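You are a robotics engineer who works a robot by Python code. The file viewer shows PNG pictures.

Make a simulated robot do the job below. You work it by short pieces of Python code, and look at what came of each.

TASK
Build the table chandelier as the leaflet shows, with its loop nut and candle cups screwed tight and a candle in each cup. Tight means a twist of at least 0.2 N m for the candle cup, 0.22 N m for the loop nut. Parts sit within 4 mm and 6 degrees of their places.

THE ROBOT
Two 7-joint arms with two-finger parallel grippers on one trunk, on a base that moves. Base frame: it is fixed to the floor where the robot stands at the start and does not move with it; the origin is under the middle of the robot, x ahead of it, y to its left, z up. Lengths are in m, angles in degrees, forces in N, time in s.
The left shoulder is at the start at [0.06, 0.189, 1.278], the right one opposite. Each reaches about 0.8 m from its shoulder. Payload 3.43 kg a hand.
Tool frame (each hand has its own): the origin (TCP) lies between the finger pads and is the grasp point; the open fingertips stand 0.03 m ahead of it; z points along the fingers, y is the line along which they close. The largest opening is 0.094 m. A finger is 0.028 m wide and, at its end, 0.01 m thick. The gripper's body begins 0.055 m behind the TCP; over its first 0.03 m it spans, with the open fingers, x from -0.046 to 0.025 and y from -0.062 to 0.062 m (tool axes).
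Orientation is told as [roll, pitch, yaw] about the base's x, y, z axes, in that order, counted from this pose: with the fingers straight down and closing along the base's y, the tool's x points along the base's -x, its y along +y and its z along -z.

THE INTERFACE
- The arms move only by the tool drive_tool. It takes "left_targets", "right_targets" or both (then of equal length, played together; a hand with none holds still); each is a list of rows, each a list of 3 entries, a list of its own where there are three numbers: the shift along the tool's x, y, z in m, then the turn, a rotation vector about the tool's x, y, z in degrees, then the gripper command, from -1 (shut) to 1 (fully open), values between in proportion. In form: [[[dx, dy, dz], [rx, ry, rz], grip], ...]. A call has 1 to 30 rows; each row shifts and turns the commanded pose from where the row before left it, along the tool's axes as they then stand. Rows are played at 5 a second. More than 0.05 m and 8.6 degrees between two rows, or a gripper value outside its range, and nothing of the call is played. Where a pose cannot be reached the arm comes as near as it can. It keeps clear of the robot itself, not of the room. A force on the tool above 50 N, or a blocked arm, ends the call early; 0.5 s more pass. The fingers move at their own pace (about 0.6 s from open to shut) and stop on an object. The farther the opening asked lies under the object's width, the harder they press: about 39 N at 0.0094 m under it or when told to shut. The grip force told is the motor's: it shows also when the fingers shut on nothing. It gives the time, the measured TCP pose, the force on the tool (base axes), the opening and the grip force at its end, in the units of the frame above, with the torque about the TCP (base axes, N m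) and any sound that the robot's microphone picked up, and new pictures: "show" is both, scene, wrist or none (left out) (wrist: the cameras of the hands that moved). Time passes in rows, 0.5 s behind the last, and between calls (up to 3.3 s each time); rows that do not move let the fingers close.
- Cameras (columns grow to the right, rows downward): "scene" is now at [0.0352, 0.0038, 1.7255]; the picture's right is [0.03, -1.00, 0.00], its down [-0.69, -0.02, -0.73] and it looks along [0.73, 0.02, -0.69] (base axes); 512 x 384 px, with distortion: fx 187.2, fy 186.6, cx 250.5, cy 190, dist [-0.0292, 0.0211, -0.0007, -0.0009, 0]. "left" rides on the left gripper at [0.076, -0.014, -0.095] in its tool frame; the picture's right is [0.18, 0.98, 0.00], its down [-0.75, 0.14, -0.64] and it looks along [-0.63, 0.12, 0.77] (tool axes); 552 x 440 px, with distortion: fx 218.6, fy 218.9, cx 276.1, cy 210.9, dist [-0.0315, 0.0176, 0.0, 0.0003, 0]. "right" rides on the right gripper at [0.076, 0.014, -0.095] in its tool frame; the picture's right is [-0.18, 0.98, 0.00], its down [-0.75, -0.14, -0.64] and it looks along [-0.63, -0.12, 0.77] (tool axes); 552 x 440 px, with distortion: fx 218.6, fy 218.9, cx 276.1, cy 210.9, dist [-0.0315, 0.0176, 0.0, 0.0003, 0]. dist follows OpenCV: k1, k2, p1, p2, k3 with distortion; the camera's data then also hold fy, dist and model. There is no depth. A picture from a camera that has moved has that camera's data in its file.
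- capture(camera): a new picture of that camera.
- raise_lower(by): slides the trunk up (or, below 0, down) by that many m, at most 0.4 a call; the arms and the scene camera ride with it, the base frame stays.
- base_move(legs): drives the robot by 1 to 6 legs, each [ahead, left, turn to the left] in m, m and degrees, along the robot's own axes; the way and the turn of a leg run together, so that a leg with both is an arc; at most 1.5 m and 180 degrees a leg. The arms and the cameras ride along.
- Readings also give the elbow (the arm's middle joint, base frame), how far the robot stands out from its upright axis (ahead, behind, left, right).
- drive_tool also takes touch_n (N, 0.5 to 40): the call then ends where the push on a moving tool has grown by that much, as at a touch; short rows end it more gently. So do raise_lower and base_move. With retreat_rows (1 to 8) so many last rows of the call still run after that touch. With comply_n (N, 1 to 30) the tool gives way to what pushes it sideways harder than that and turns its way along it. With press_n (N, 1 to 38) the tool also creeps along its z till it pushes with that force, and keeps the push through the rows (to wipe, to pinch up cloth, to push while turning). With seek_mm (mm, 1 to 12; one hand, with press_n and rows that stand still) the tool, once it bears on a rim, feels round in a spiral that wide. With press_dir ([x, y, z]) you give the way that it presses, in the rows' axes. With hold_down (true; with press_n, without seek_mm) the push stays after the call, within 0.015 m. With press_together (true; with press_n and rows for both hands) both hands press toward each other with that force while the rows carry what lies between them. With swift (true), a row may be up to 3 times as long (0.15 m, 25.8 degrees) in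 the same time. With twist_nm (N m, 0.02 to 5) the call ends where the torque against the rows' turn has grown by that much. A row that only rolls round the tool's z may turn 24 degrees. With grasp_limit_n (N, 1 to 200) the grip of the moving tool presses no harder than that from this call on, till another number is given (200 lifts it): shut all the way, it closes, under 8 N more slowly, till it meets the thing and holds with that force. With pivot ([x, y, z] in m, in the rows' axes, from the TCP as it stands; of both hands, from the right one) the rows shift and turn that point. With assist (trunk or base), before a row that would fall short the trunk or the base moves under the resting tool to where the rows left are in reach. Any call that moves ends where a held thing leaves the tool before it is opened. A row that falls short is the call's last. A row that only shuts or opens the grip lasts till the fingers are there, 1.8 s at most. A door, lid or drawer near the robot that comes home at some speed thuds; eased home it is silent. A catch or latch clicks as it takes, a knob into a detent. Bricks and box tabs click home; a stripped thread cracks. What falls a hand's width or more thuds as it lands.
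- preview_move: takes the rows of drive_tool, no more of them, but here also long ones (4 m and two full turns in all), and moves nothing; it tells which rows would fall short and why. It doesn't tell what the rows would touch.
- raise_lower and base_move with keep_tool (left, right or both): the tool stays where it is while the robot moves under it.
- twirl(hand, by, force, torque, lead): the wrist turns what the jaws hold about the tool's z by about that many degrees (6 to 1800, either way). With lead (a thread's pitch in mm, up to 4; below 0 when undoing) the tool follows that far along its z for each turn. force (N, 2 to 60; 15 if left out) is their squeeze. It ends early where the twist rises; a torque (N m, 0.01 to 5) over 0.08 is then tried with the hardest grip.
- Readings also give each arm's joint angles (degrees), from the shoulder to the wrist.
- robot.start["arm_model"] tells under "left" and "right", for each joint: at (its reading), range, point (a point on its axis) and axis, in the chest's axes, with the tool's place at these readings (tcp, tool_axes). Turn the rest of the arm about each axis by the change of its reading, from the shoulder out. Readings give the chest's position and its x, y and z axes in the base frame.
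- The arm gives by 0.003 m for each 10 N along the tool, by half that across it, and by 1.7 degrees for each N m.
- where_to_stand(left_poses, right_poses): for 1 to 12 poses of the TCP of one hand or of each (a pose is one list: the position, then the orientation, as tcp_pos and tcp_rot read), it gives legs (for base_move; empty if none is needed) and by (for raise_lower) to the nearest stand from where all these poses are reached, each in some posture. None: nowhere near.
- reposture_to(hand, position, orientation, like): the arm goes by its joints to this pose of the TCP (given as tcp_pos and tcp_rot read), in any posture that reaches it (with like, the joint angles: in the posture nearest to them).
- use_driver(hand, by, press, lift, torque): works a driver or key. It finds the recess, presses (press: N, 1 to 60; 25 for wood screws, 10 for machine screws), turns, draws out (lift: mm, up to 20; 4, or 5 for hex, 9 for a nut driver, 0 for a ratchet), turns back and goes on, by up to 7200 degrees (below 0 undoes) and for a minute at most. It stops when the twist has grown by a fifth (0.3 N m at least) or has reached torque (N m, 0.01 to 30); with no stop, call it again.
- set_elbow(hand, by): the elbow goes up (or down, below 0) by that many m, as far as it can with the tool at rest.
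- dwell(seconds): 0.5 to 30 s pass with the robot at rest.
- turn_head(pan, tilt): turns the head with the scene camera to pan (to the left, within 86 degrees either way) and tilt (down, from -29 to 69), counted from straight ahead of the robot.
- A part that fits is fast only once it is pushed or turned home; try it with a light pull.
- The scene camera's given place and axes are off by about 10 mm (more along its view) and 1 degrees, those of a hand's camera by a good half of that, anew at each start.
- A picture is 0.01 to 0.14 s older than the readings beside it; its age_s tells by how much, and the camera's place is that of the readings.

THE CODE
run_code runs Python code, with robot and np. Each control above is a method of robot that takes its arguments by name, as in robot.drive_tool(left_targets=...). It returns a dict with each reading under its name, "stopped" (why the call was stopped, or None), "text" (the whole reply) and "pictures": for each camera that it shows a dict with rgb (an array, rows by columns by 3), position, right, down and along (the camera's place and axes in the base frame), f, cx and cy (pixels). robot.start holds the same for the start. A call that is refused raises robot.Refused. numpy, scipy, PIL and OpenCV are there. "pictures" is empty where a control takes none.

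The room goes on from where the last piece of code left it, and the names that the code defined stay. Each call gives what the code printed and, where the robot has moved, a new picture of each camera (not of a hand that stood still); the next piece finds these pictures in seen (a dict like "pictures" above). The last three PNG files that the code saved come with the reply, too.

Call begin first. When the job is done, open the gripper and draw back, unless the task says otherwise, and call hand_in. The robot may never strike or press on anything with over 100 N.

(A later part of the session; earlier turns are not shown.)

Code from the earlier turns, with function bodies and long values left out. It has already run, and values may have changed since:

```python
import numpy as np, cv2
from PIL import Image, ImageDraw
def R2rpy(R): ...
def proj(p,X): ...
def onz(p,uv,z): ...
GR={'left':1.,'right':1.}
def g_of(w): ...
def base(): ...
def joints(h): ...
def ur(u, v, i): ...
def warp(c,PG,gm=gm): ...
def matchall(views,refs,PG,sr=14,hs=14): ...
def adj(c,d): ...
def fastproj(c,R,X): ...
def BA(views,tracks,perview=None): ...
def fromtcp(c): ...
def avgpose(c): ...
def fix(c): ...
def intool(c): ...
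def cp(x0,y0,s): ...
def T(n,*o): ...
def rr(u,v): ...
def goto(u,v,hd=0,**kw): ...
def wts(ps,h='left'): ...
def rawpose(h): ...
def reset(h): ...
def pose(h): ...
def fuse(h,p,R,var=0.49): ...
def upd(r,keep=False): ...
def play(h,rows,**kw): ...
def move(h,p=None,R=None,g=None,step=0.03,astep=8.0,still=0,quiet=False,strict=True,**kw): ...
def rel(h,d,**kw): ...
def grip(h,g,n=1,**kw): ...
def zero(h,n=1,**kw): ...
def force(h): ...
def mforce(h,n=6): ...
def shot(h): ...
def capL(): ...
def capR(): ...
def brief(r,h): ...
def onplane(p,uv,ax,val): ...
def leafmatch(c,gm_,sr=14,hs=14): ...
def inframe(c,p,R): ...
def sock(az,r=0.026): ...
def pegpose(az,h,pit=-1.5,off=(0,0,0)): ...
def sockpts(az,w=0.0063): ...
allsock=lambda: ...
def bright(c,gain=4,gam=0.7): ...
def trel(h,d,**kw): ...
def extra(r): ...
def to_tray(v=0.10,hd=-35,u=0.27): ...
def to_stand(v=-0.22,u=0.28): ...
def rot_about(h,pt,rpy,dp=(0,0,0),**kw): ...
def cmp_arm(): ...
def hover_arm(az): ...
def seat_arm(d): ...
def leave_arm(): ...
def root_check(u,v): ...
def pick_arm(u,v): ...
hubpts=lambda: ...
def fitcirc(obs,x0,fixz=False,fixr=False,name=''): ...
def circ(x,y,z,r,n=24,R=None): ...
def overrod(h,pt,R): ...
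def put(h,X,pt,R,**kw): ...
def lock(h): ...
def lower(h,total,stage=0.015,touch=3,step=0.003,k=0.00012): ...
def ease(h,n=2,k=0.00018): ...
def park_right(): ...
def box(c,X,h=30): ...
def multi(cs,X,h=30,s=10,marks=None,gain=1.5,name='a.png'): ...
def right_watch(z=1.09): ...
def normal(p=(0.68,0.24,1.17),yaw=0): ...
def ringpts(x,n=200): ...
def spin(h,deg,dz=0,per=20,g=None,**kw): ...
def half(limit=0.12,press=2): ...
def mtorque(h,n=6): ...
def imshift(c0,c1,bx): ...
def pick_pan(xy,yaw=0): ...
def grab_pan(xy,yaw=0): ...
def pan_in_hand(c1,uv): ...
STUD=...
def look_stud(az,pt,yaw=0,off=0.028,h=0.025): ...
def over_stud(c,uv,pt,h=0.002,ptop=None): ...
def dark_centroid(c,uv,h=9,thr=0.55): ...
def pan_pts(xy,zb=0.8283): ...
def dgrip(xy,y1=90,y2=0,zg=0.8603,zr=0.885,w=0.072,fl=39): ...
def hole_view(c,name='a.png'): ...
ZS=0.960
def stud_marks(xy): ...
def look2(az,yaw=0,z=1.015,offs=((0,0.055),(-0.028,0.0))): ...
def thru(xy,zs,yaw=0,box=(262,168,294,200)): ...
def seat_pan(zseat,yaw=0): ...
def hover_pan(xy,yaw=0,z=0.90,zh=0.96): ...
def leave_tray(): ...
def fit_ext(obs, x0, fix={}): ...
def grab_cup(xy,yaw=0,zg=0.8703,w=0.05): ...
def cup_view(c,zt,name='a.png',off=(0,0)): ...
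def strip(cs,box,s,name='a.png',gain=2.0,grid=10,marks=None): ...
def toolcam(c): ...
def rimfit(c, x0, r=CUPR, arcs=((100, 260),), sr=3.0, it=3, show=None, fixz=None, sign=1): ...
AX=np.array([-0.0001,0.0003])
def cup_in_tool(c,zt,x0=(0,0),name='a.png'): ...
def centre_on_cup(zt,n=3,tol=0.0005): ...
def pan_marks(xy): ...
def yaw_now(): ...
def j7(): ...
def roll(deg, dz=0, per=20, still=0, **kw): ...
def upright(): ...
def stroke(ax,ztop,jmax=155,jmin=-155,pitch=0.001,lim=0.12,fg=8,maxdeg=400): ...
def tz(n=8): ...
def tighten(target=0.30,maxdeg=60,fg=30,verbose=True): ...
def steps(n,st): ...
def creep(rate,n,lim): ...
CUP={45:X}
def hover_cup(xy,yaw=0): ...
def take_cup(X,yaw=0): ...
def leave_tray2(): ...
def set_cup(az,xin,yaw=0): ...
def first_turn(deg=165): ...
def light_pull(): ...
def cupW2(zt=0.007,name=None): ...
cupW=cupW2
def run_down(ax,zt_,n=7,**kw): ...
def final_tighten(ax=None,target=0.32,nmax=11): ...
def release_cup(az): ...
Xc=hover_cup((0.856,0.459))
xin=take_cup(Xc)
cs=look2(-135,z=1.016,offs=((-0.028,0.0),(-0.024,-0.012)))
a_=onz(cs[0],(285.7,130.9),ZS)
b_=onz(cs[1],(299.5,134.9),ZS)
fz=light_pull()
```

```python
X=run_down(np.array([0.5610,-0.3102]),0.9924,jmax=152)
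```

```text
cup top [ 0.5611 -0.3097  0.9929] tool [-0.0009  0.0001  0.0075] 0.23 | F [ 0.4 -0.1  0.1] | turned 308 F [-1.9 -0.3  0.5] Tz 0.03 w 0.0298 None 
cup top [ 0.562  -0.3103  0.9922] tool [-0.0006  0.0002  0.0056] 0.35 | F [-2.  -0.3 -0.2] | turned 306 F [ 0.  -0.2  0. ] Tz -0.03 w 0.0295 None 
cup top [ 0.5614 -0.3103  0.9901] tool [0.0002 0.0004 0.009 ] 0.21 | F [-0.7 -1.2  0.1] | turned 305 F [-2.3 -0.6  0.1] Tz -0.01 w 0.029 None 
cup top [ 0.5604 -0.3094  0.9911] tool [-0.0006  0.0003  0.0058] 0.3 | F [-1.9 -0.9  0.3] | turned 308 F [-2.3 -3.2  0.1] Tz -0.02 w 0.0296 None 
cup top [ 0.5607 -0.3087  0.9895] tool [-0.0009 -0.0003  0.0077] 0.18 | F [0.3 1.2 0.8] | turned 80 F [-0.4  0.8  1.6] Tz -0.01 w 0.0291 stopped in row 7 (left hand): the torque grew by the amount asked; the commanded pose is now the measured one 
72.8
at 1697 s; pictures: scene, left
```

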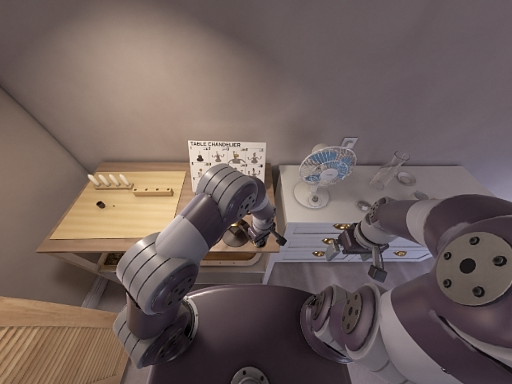

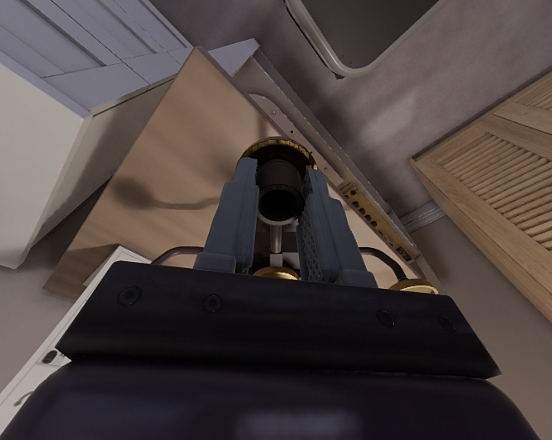

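```python
final_tighten()
```

```text
[weak fit] [-0.0004 -0.0003  0.007 ] 0.24 cup top [ 0.5605 -0.3103  0.9902] [-0.0004 -0.0003  0.007 ]
F [-1.6 -0.7  0. ] 37.0
rate 1.3 t0 0.04 turned 12.8 T end [ 0.02 -0.01  0.2 ] F [-2.1  0.9  0. ] None 
rate 1.3 t0 0.08 turned 12.6 T end [ 0.2  -0.06  0.18] F [-1.4  1.9  1.3] None 
rate 1.3 t0 0.09 turned 13.1 T end [ 0.3  -0.03  0.26] F [-2.3  0.4  2. ] None 
rate 1.3 t0 0.1 turned 12.4 T end [ 0.24 -0.05  0.33] F [2.1 3.2 0.3] None 
rate 1.3 t0 0.11 turned 4.6 T end [ 0.22 -0.07  0.29] F [ 0.7  4.9 -0.5] None 
rate 1.3 t0 0.12 turned 4.4 T end [0.3  0.   0.32] F [0.7 2.9 0.1] None 
j7 11.5
at 1729 s; pictures: scene, left
```

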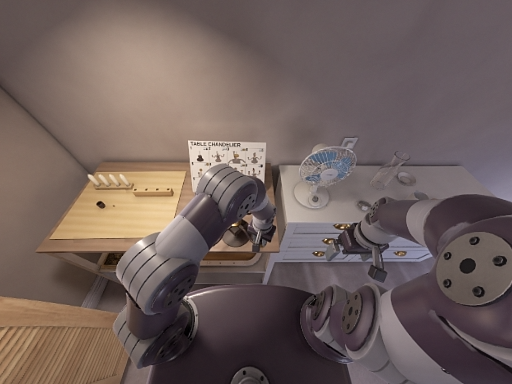

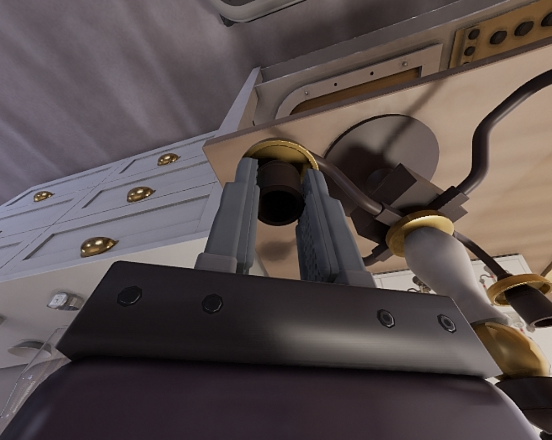

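```python
play('left',[[[0,0,0],[0,0,0],g_of(0.034)]]); play('left',[[[0,0,0],[0,0,0],g_of(0.042)]])
X,x,e=cupW(); print(X.round(4),x.round(4))
d=x[:2]-AX; play('left',[[[float(d[0]*0.8),float(d[1]*0.8),0],[0,0,0],GR['left']]]+[[[0,0,0],[0,0,0],GR['left']]]*2)
play('left',[[[0,0,0],[0,0,0],-1.]],grasp_limit_n=8); zero('left',2); play('left',[[[0,0,0],[0,0,0],-1.]]*2,grasp_limit_n=200)
print(mforce('left').round(1),mtorque('left').round(2))
r=creep(1.3,7,0.38)
```

```text
[ 0.5608 -0.3107  0.9892] [-0.0011  0.0004  0.0075]
[ 0.2  2.2 -0.1] [ 0.25 -0.02  0.08]
rate 1.3 t0 0.08 turned 8.4 T end [ 0.24 -0.06  0.36] F [-0.6  2.2 -0.3] None
at 1741 s; pictures: scene, left
```

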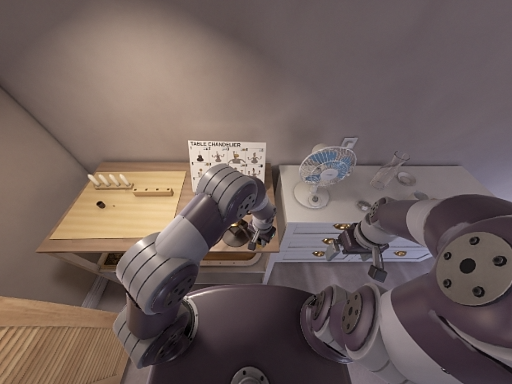

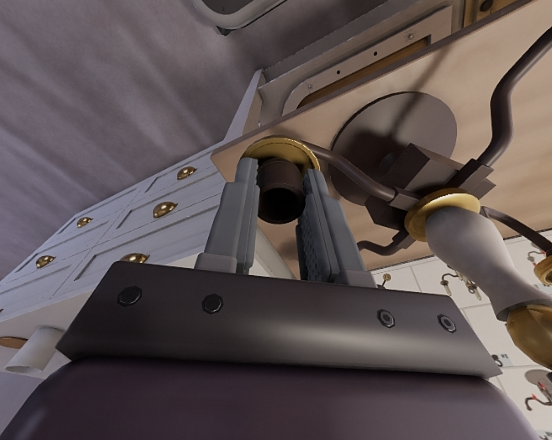

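```python
print(R2rpy(rawpose('left')[1]))
release_cup(-135)
move('left',(0.55,-0.31,1.10),(0,0,0),quiet=True)
move('left',(0.55,-0.05,1.13),(0,0,0),quiet=True)
move('left',(0.60,0.05,1.17),(0,0,0),quiet=True)
to_tray(0.12)
move('left',(0.78,0.38,1.06),(0,0,0),quiet=True)
Xc=hover_cup((0.821,0.549))
```

```text
[ -0.2   0.1 -36.4]
left pos [ 0.5609 -0.3107  0.9968] rot [ -0.3   0.1 -36.7] Fm [-0.2  1.  -0.2] T [-0.    0.03 -0.01] w 0.0339 gf 0.0 stop: None 
left pos [ 0.5609 -0.3111  0.9968] rot [ -0.3   0.1 -36.8] Fm [-0.2  0.   0.1] T [-0.02  0.01 -0.05] w 0.0456 gf 0.0 stop: None 
cup top [ 0.5604 -0.31    0.989 ] [0.001  0.0012 0.0079] 0.24
base (array([0.267, 0.108]), 1.0) None {} F [-0.3 -0.  -0.1] [-0.6  0.2  1.4]
base (array([0.269, 0.12 ]), -35.8) None {} F [-0.2 -0.  -0.8] [-0.  -0.7  0.7]
[0.821  0.5485 0.8633] 0.36
[74.2, 65.4, 21.5, 55.4, 0.0, 37.7, -38.4] elbow [0.67  0.425 1.3  ] chest z 1.257
at 1761 s; pictures: scene, right, left, b.png, a.png
```

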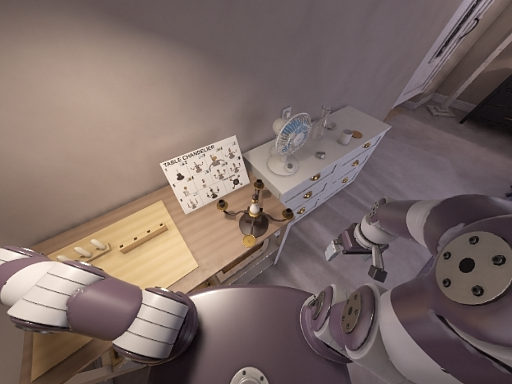

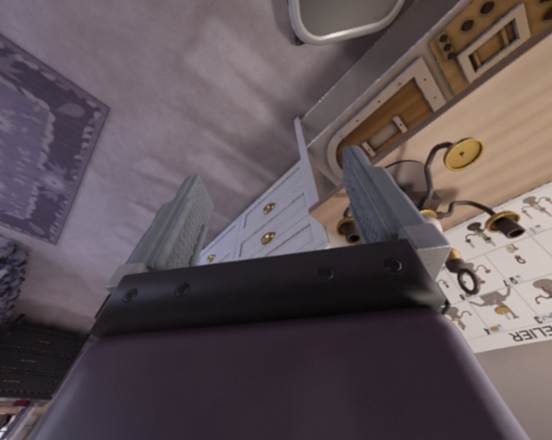

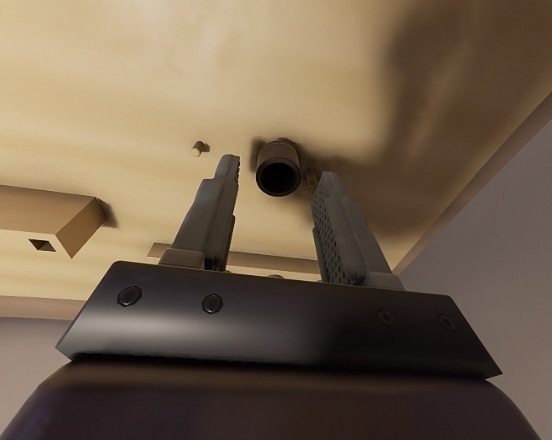

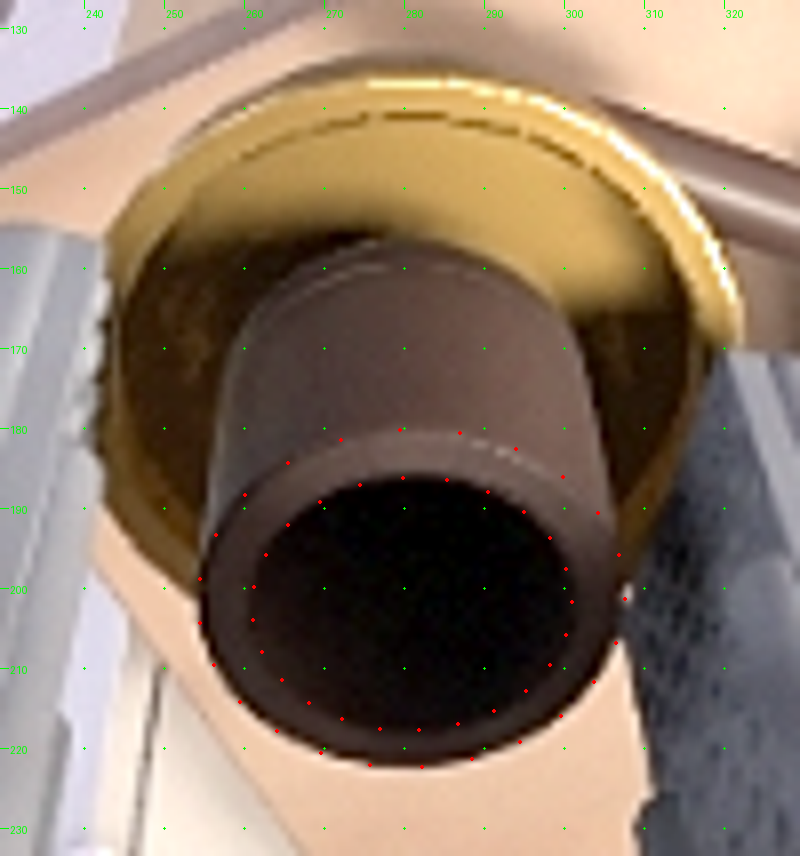

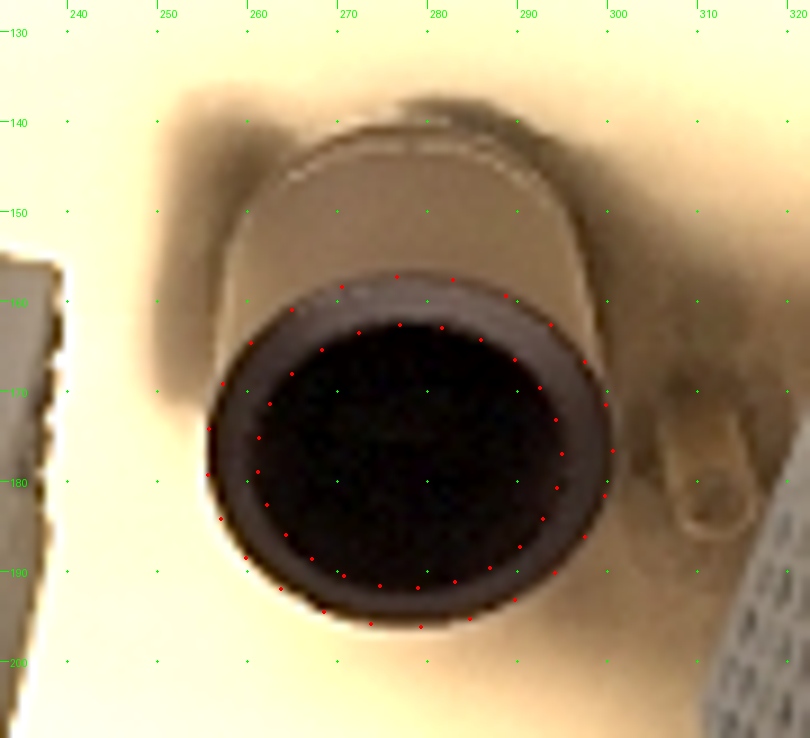

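```python
c=capL(); b=onz(c,(309.8,172.5),0.8283); print(b)
for z in(0.838,0.842,0.846,0.85): print(z,proj(c,(b[0],b[1],z)))
```

```text
[0.8316 0.5783 0.8283]
0.838 [311.355  178.6647]
0.842 [312.0351 181.3636]
0.846 [312.7398 184.1613]
0.85 [313.4702 187.0633]
at 1761 s; pictures: none, as the robot has not moved
```

```python
move('left',(Xc[0],Xc[1],0.90),(0,0,40),quiet=True)
xin=take_cup(Xc,40); Image.open('a.png').save('b.png')
```

```text
left pos [0.8208 0.5484 0.8703] rot [ 0.   0.1 40. ] Fm [-0.2  0.6 -0.2] T [0.   0.01 0.01] w 0.0496 gf 0.1 stop: None 
left pos [0.8209 0.5483 0.8704] rot [-0.  0. 40.] Fm [ 0.1  0.  -0.3] T [ 0.01  0.01 -0.01] w 0.0416 gf 0.0 stop: None 
cup in tool [-0.0006  0.0005  0.0068] rms 0.47
cup in tool [ 0.0005 -0.0007  0.0064] rms 0.47
cup in tool [0.0006 0.0006 0.0063] rms 0.46
left pos [0.8212 0.5473 0.87  ] rot [ 0.  -0.1 40. ] Fm [-0.2 -0.2  0.3] T [0.01 0.01 0.03] w 0.0296 gf 11.1 stop: None 
left pos [0.8212 0.5474 0.8699] rot [-0.  -0.1 40. ] Fm [-0.6  0.1  0.2] T [0.01 0.02 0.  ] w 0.0294 gf 22.9 stop: None 
left pos [0.8211 0.5472 0.91  ] rot [-0.  -0.1 40. ] Fm [ 0.1 -0.1 -0.9] T [0.01 0.02 0.01] w 0.0294 gf 22.8 stop: None 
cup in tool [-0.0005 -0.0002  0.0062] rms 0.53
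at 1771 s; pictures: scene, left, a.png, b.png
```

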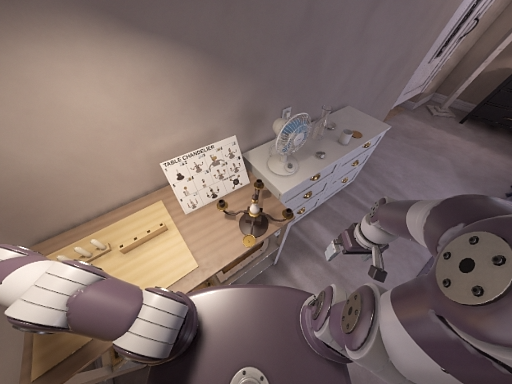

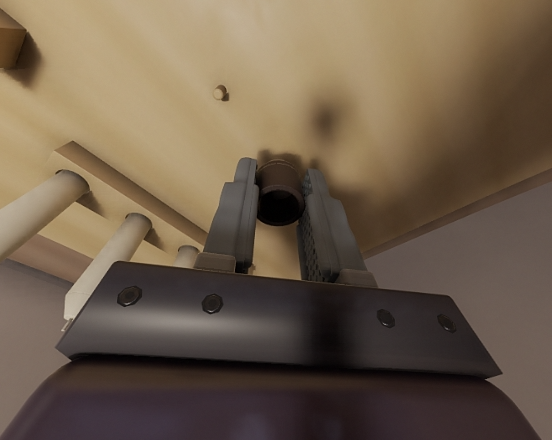

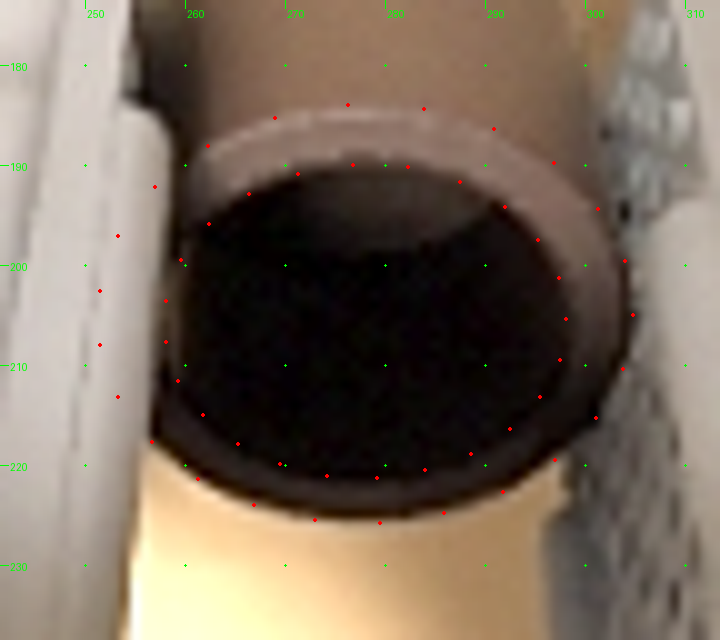

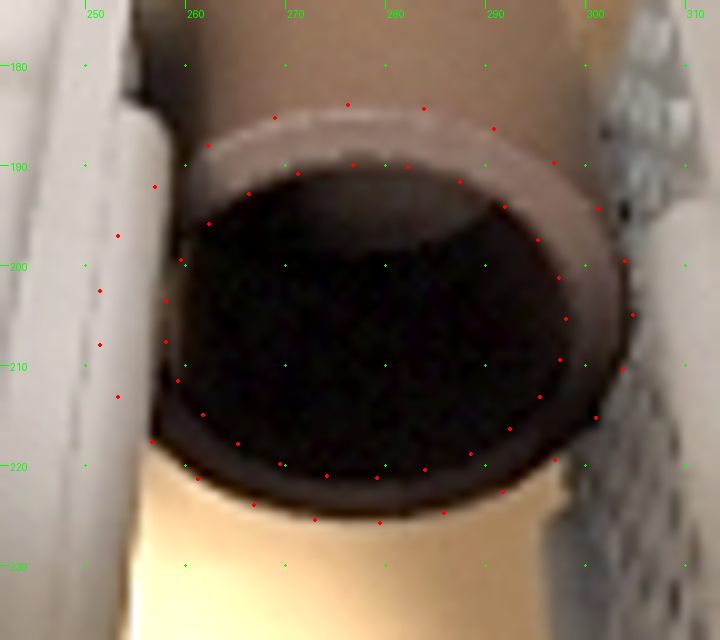

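```python
leave_tray2()
to_stand(-0.10,0.20); print(pose('right')[0])
move('left',(0.58,0.0,1.08),(0,0,0),quiet=True)
cs=look2(135,z=1.016,offs=((-0.028,0.0),(-0.024,0.010)))
ms=multi(cs,np.r_[STUD[135],0.957],h=16,s=20,marks=pan_marks(STUD[135]),gain=1.0); joints('left')
print([proj(c,np.r_[STUD[135],ZS]) for c in cs])
```

```text
base (array([0.271, 0.114]), -0.7) None {} F [ 0.   0.4 -1.3] [-0.3  0.4  0.6]
base (array([ 0.202, -0.105]), 0.1) None {} F [ 0.4 -0.1 -1. ] [ 0.3  0.3 -0.3]
[ 0.4241 -0.3866  1.1834]
[-26.9, 22.9, 36.6, 96.0, 0.2, 24.4, 26.8] elbow [ 0.457 -0.014  1.456] chest z 1.2579
[array([285.7754, 128.3299]), array([269.6635, 128.1439])]
at 1785 s; pictures: scene, right, left, a.png
```

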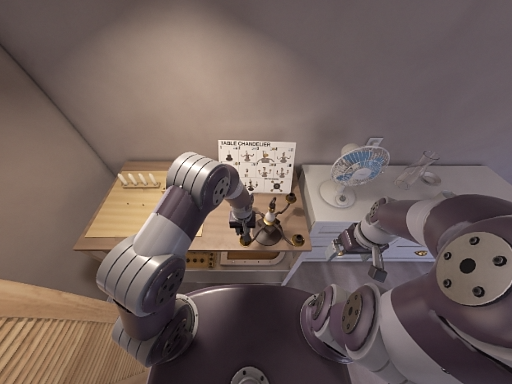

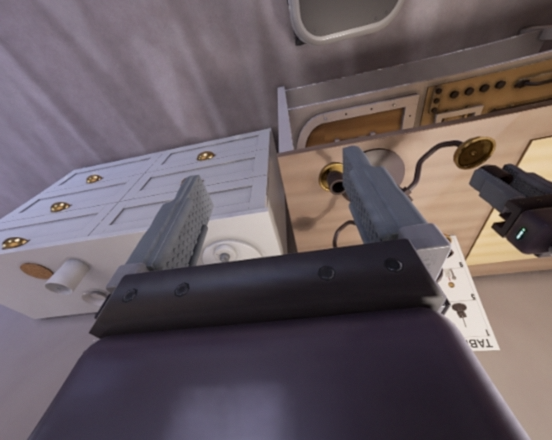

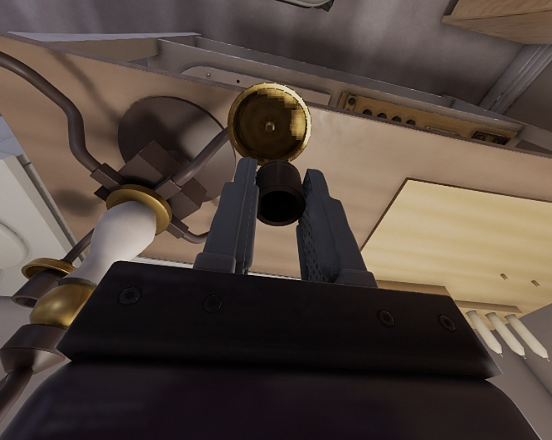

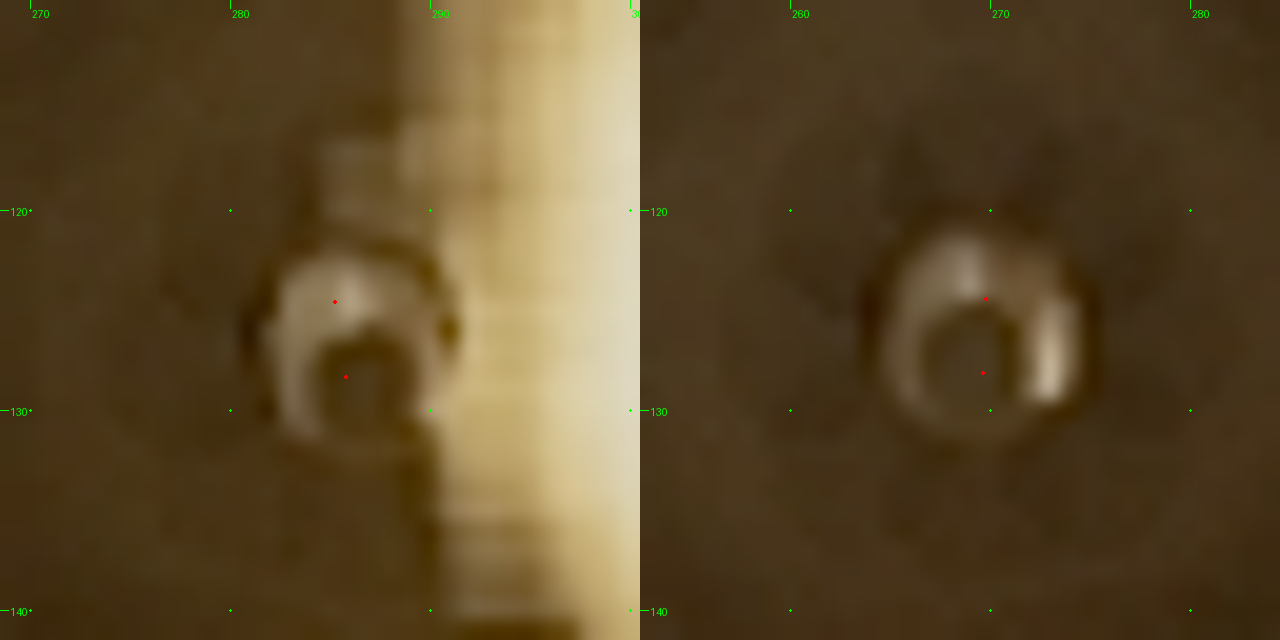

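```python
a_=onz(cs[0],(286.8,128.9),ZS); b_=onz(cs[1],(269.1,127.6),ZS); print(a_,b_)
STUD[135]=((a_+b_)/2)[:2]
set_cup(135,xin)
```

```text
[ 0.5605 -0.0879  0.96  ] [ 0.5599 -0.0891  0.96  ]
left pos [ 0.5597 -0.0883  1.0061] rot [-0. -0.  0.] Fm [ 0.1 -0.2 -0.8] T [-0.01 -0.02 -0.01] w 0.0294 gf 22.9 stop: None 
left pos [ 0.5605 -0.0875  0.9995] rot [-0.2 -0.1  0.1] F [ 1.5 -2.1 -1.1] T [-0.1  -0.05  0.01] w 0.0295 gf 22.9 stop: stopped in row 9 (left hand): the force on the tool changed by as much as was asked; the commanded pose now lies on the row's line, as far along as the tool got 
tip at TCP z 1.0012 F [ 2.  -1.8 -1.4] [ 0.5604 -0.0877  0.9995]
at 1791 s; pictures: scene, left, a.png
```

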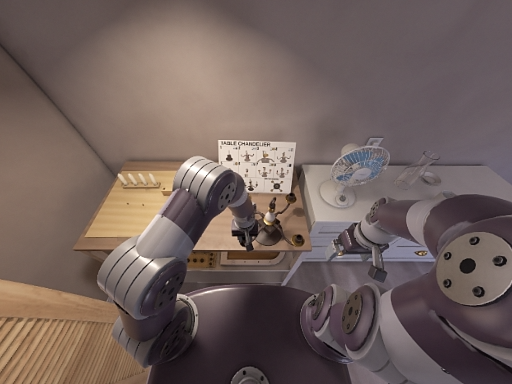

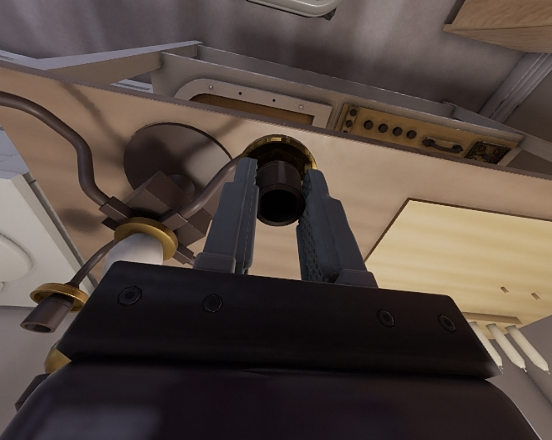

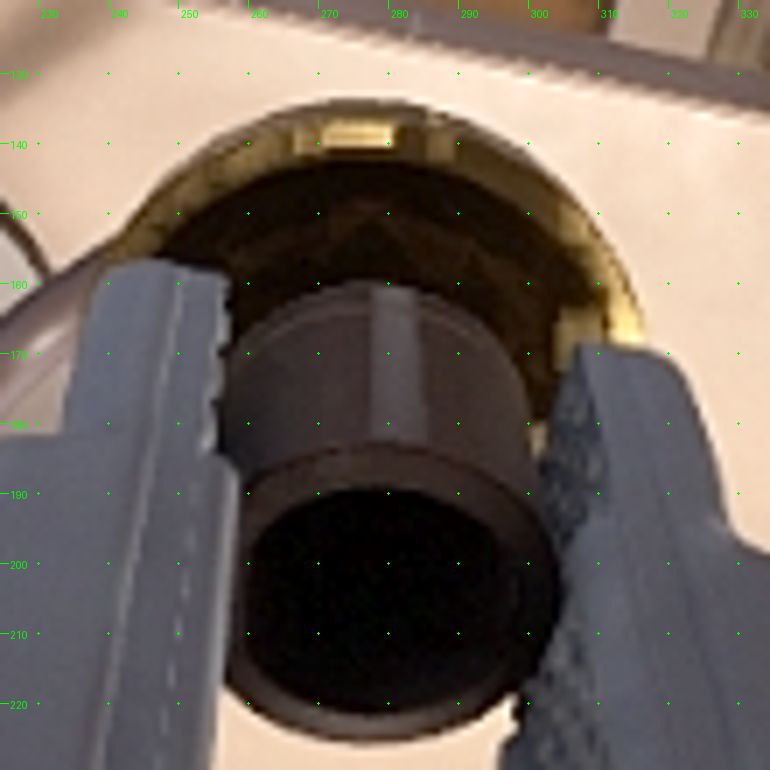

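```python
first_turn()
fz=light_pull()
if fz<-1.5:
    grip('left',g_of(0.034)); grip('left',g_of(0.042)); X,x,e=cupW(name='a.png'); print(X.round(4),x.round(4),e)
```

```text
F [ 1.  -1.4 -1. ]
0 [ 0.5603 -0.0877  0.9995] [  0.1  -0.2 -54.9] [ 1.  -0.3 -0.4] [-0.04 -0.03  0.01] None 
1 [ 0.5598 -0.0876  0.9993] [   0.2   -0.  -110.1] [ 3.5 -1.1 -4.3] [-0.01 -0.04  0.02] None 
2 [ 0.5599 -0.0885  0.9993] [   0.2    0.1 -165.2] [ 3.1 -2.5 -2.3] [-0.04 -0.04  0.05] None 
[ 3.  -2.6 -1.7] -135.7
pull [ 3.  -2.9 -1.6] [ 3.7 -3.7 -6.5]
left pos [ 0.56   -0.0881  0.9994] rot [   0.2    0.1 -165.4] Fm [ 0.2 -0.3 -0.4] T [ 0.01 -0.03  0.  ] w 0.0346 gf 0.2 stop: None 
left pos [ 0.5601 -0.0881  0.9994] rot [   0.2    0.1 -165.4] Fm [ 0.1 -0.5 -0.1] T [0.01 0.02 0.  ] w 0.0426 gf 0.2 stop: None 
[ 0.5589 -0.0885  0.9921] [-0.0013  0.0004  0.0073] 0.23495213825589117
at 1809 s; pictures: scene, left, a.png
```

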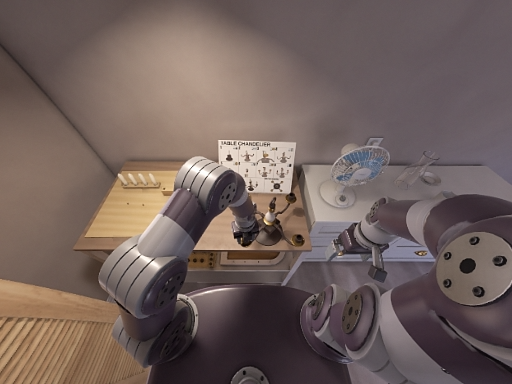

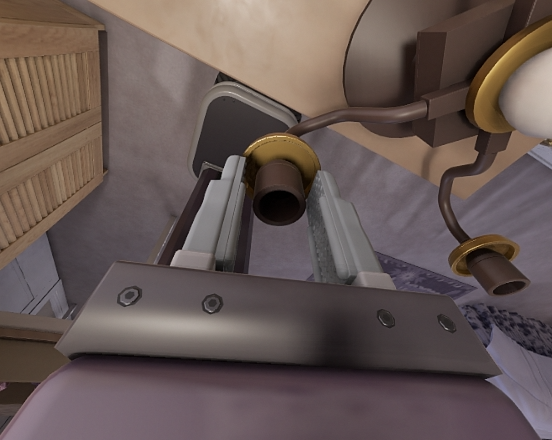

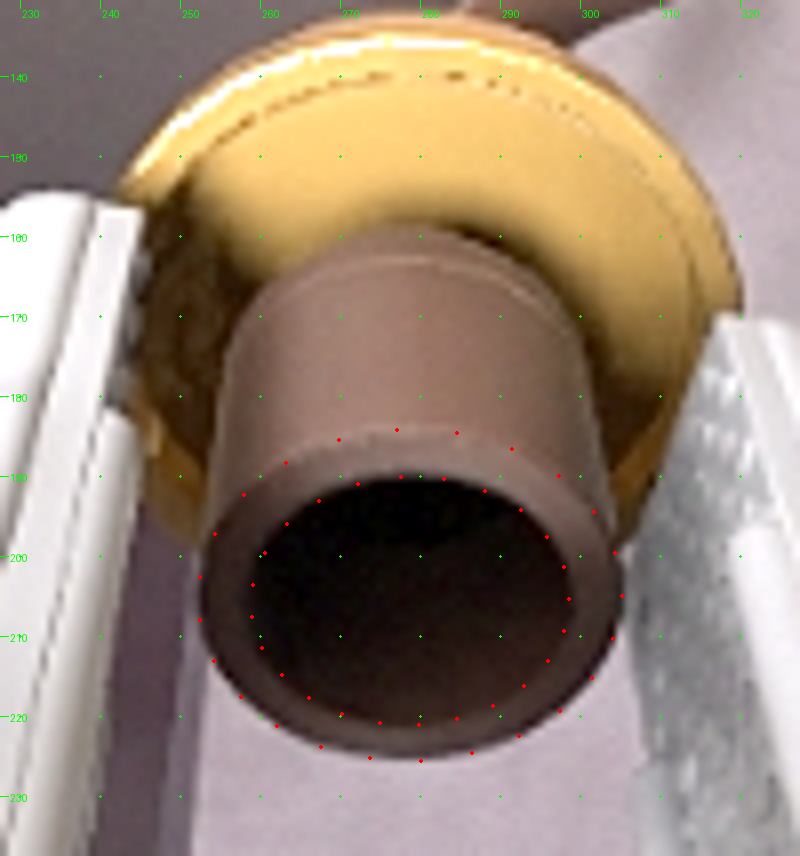

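```python
X=run_down(np.array([0.5597,-0.0885]),0.9922,jmax=152)
```

```text
cup top [ 0.5593 -0.0882  0.9922] tool [-0.     -0.0008  0.0061] 0.28 | F [-0.3  0.5 -0.2] | turned 308 F [-1.3  1.9 -0.4] Tz 0.05 w 0.0295 None 
cup top [ 0.5603 -0.0877  0.9913] tool [-0.0007 -0.0004  0.0067] 0.2 | F [ 1.2 -0.5  0.1] | turned 306 F [ 0.3 -2.5 -1.3] Tz -0.03 w 0.0294 None 
cup top [ 0.5606 -0.0882  0.9905] tool [-0.0002 -0.0002  0.0086] 0.17 | F [ 0.6 -0.6  0.2] | turned 306 F [-0.4  2.1  1.5] Tz -0.05 w 0.029 None 
cup top [ 0.5608 -0.0878  0.99  ] tool [ 0.0004 -0.0004  0.0076] 0.2 | F [ 0.5 -0.8  0.2] | turned 307 F [ 0.1 -1.2  0.2] Tz -0.03 w 0.0292 None 
[weak fit] [ 0.0001 -0.0039  0.007 ] 0.18 cup top [ 0.5579 -0.0891  0.9889] tool [-0.0001  0.0003  0.007 ] 0.18 | F [ 0.8 -0.6 -0.2] | turned 134 F [ 0.5 -1.7  0.9] Tz -0.02 w 0.0295 stopped in row 11 (left hand): the torque grew by the amount asked; the commanded pose is now the measured one 
19.9
at 1871 s; pictures: scene, left
```

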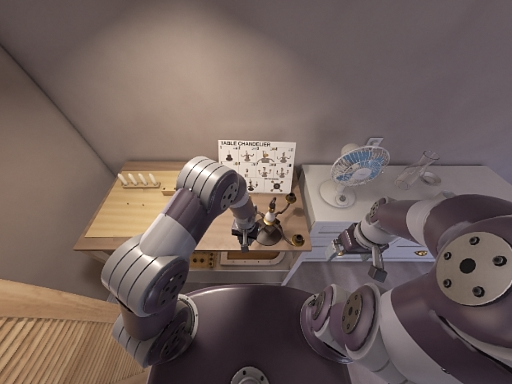

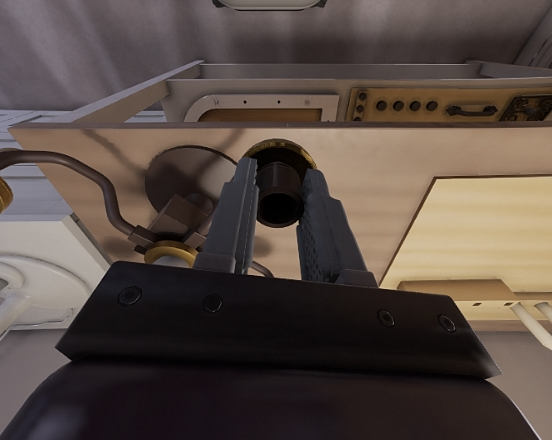

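```python
final_tighten(ax=(0.5602,-0.0884))
```

```text
cup top [ 0.5595 -0.0897  0.9882] [-0.      0.0001  0.0068]
F [ 0.5 -0.3  1.1] 37.6
rate 1.3 t0 -0.01 turned 12.4 T end [ 0.01 -0.01  0.13] F [1.4 1.8 1.7] None 
rate 1.3 t0 0.08 turned 11.9 T end [ 0.04 -0.04  0.21] F [ 0.4  1.4 -0.7] None 
rate 1.3 t0 0.09 turned 13.6 T end [ 0.22 -0.07  0.19] F [ 1.4  1.3 -0.7] None 
rate 1.3 t0 0.06 turned 12.6 T end [ 0.02 -0.02  0.23] F [1.1 1.7 0.7] None 
rate 1.3 t0 0.09 turned 12.4 T end [-0.02 -0.01  0.34] F [0.3 1.5 0.5] None 
rate 1.3 t0 0.09 turned 4.1 T end [ 0.03 -0.08  0.36] F [2.  2.4 1.6] None 
j7 -49.3
at 1909 s; pictures: scene, left
```

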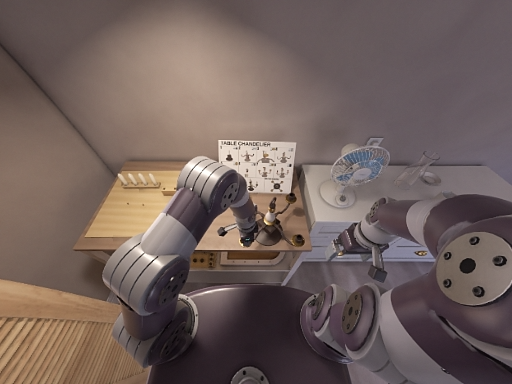

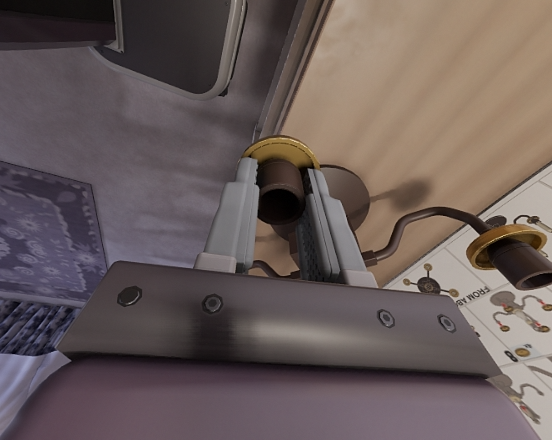

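```python
release_cup(135)
print(CUP)
move('left',(0.58,-0.09,1.17),(0,0,0),quiet=True)
move('left',(0.64,-0.1986,1.165),(0,0,0),still=2); n1=capL()
move('left',(0.70,-0.1986,1.165),(0,0,0),still=2); n2=capL(); joints('left')
ms=multi([n1,n2],(0.6703,-0.1986,1.09),h=45,s=8,gain=2.0,marks=np.array([[0.6703,-0.1986,1.114],[0.6703,-0.1986,1.07]]))
```

```text
left pos [ 0.56   -0.0898  0.9947] rot [  0.1   0.1 -81. ] Fm [0.4 0.4 0.1] T [-0.03  0.01  0.  ] w 0.0343 gf 0.1 stop: None 
left pos [ 0.5595 -0.0898  0.9949] rot [  0.1   0.1 -81.1] Fm [-0.1  0.2  0. ] T [ 0.02 -0.04  0.  ] w 0.0459 gf 0.2 stop: None 
cup top [ 0.5604 -0.0904  0.9878] [-0.0008  0.0012  0.0069] 0.21
{45: array([ 0.7818, -0.0895,  0.9885]), -45: array([ 0.7808, -0.3109,  0.9886]), -135: array([ 0.5604, -0.31  ,  0.989 ]), 135: array([ 0.5604, -0.0904,  0.9878])}
left pos [ 0.6311 -0.1876  1.1651] rot [-0.1  0.   0. ] F [ 0.1  0.3 -0.4] T [0.   0.01 0.01] w 0.0459 gf 0.0 stop: None {'left hand out of reach, approached as far as the arm can': 'row 5 (row 5: joint 6 at its end (1 is at the shoulder); short by 0.014 m and 0.0 degrees)'}
Traceback (most recent call last):
  File "code214", line 4, in <module>
    move('left',(0.64,-0.1986,1.165),(0,0,0),still=2); n1=capL()
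    ~~~~^^^^^^^^^^^^^^^^^^^^^^^^^^^^^^^^^^^^^^^^^^^^^
Short: None
at 1918 s; pictures: scene, left, b.png
```

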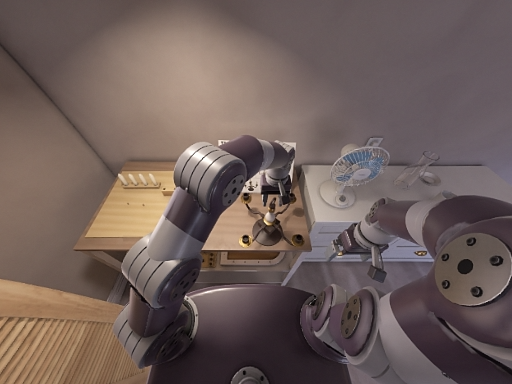

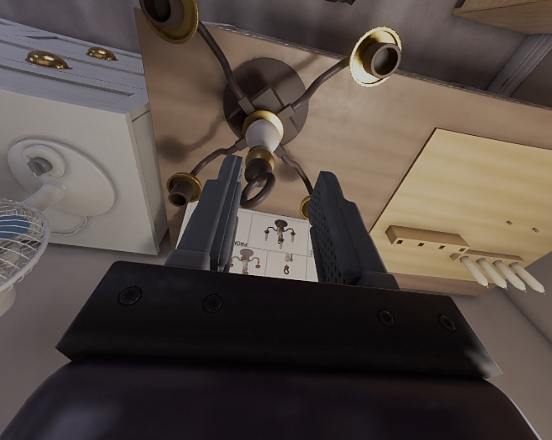

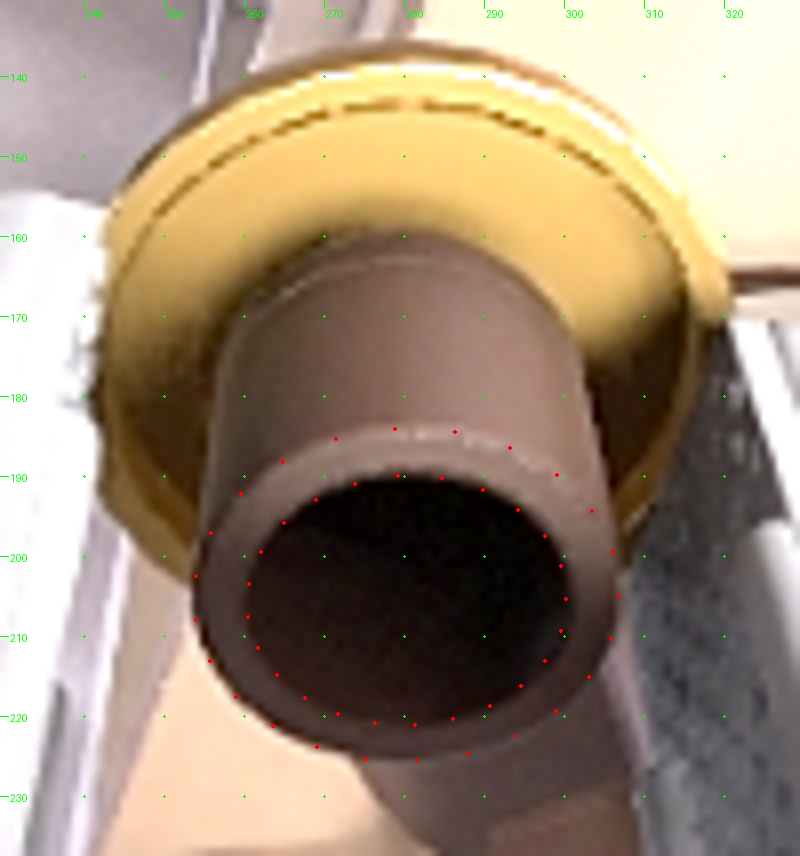

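```python
move('left',(0.58,0.10,1.17),(0,0,0),quiet=True)
goto(0.275,-0.22,0); print(pose('left')[0],pose('right')[0])
move('left',(0.64,-0.1986,1.165),(0,0,0),still=2); n1=capL()
move('left',(0.70,-0.1986,1.165),(0,0,0),still=2); n2=capL(); joints('left')
ms=multi([n1,n2],(0.6703,-0.1986,1.09),h=45,s=8,gain=2.0,marks=np.array([[0.6703,-0.1986,1.114],[0.6703,-0.1986,1.07]]))
```

```text
base (array([ 0.272, -0.217]), -0.5) None {} F [ 0.2  0.9 -0.4] [-0.5  0.6 -0.7]
[ 0.6526 -0.0107  1.1677] [ 0.4925 -0.499   1.1843]
left pos [ 0.6397 -0.1978  1.1664] rot [ 0.1 -0.1  0.2] Fm [-0.  -0.3 -0. ] T [ 0.01 -0.02  0.03] w 0.0459 gf 0.1 stop: None 
left pos [ 0.7003 -0.1993  1.1649] rot [-0.1 -0.   0. ] Fm [ 0.4 -0.1  0.2] T [ 0.01 -0.01  0.03] w 0.0459 gf 0.0 stop: None 
[-24.8, 21.0, 14.4, 94.7, 0.3, 49.9, 25.1] elbow [ 0.495 -0.1    1.516] chest z 1.2594
at 1926 s; pictures: scene, right, left, a.png
```

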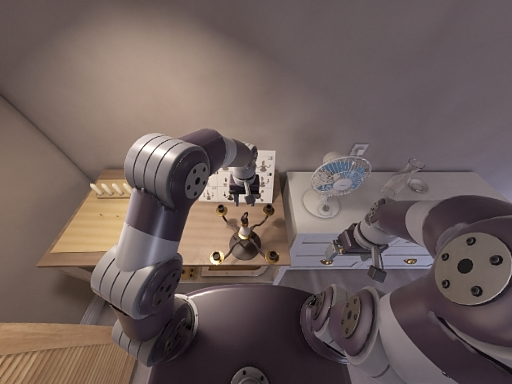

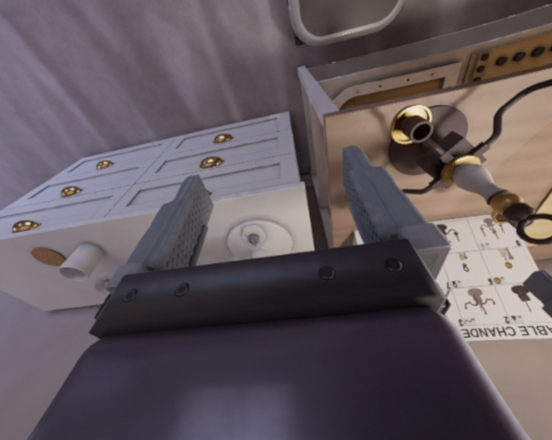

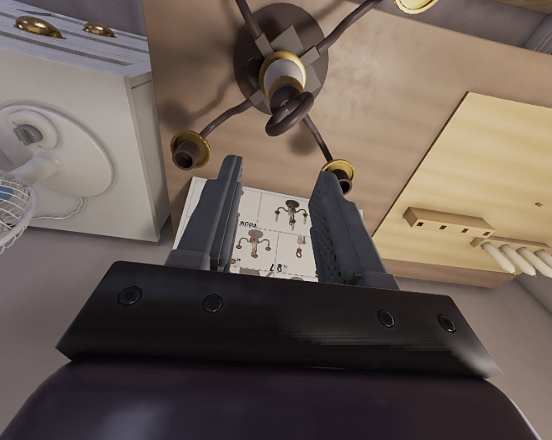

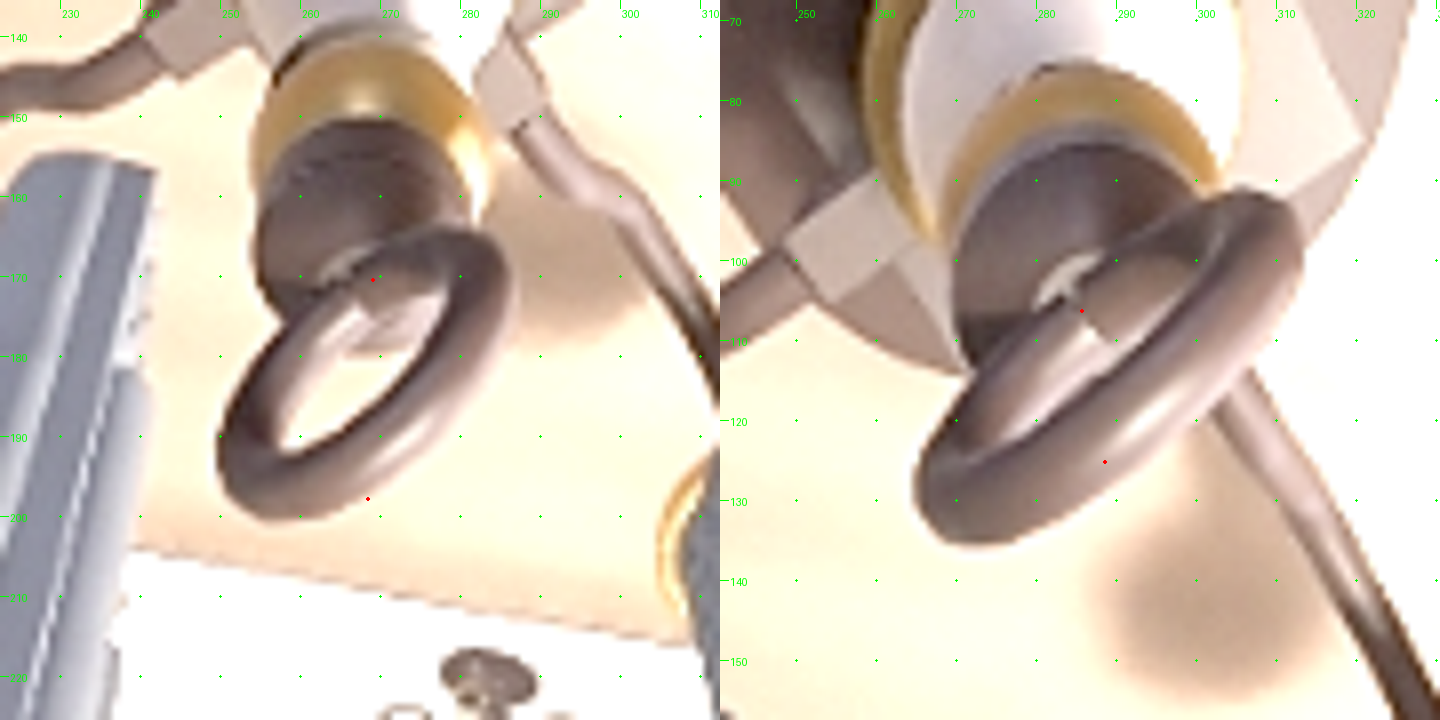

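```python
def torus(az,zc=1.092,R_=0.0175,xy=(0.6703,-0.1986)):
    a=np.linspace(0,2*np.pi,24,endpoint=False); d=np.array([np.cos(np.radians(az)),np.sin(np.radians(az))])
    return np.c_[xy[0]+R_*np.cos(a)*d[0],xy[1]+R_*np.cos(a)*d[1],zc+R_*np.sin(a)]
e1=onz(n2,(269.5,130),1.095); e2=onz(n2,(308,96.5),1.095); print(e1,e2,(e1+e2)/2,np.linalg.norm(e1-e2)); azl=np.degrees(np.arctan2(e1[1]-e2[1],e1[0]-e2[0])); print(azl)
move('left',(0.6703,-0.1986,1.16),(0,0,azl),g=g_of(0.04),still=2); n3=capL()
move('left',(0.6703,-0.1986,1.125),(0,0,azl),step=0.006,still=2,touch_n=3); n4=capL()
ms=multi([n2,n3,n4],(0.6703,-0.1986,1.09),h=40,s=7,gain=2.0,marks=torus(azl))
```

```text
[ 0.6823 -0.209   1.095 ] [ 0.6554 -0.188   1.095 ] [ 0.6689 -0.1985  1.095 ] 0.03412078222762602
-38.0504556203181
left pos [ 0.6695 -0.199   1.1598] rot [  0.    0.  -38.3] Fm [-0.5  0.1  0.1] T [ 0.    0.01 -0.01] w 0.0398 gf 0.0 stop: None 
left pos [ 0.6705 -0.1987  1.1247] rot [ -0.    0.  -38.1] Fm [-0.2 -0.5 -0.2] T [-0.01 -0.01 -0.02] w 0.0398 gf 0.0 stop: None
at 1930 s; pictures: scene, left, a.png
```

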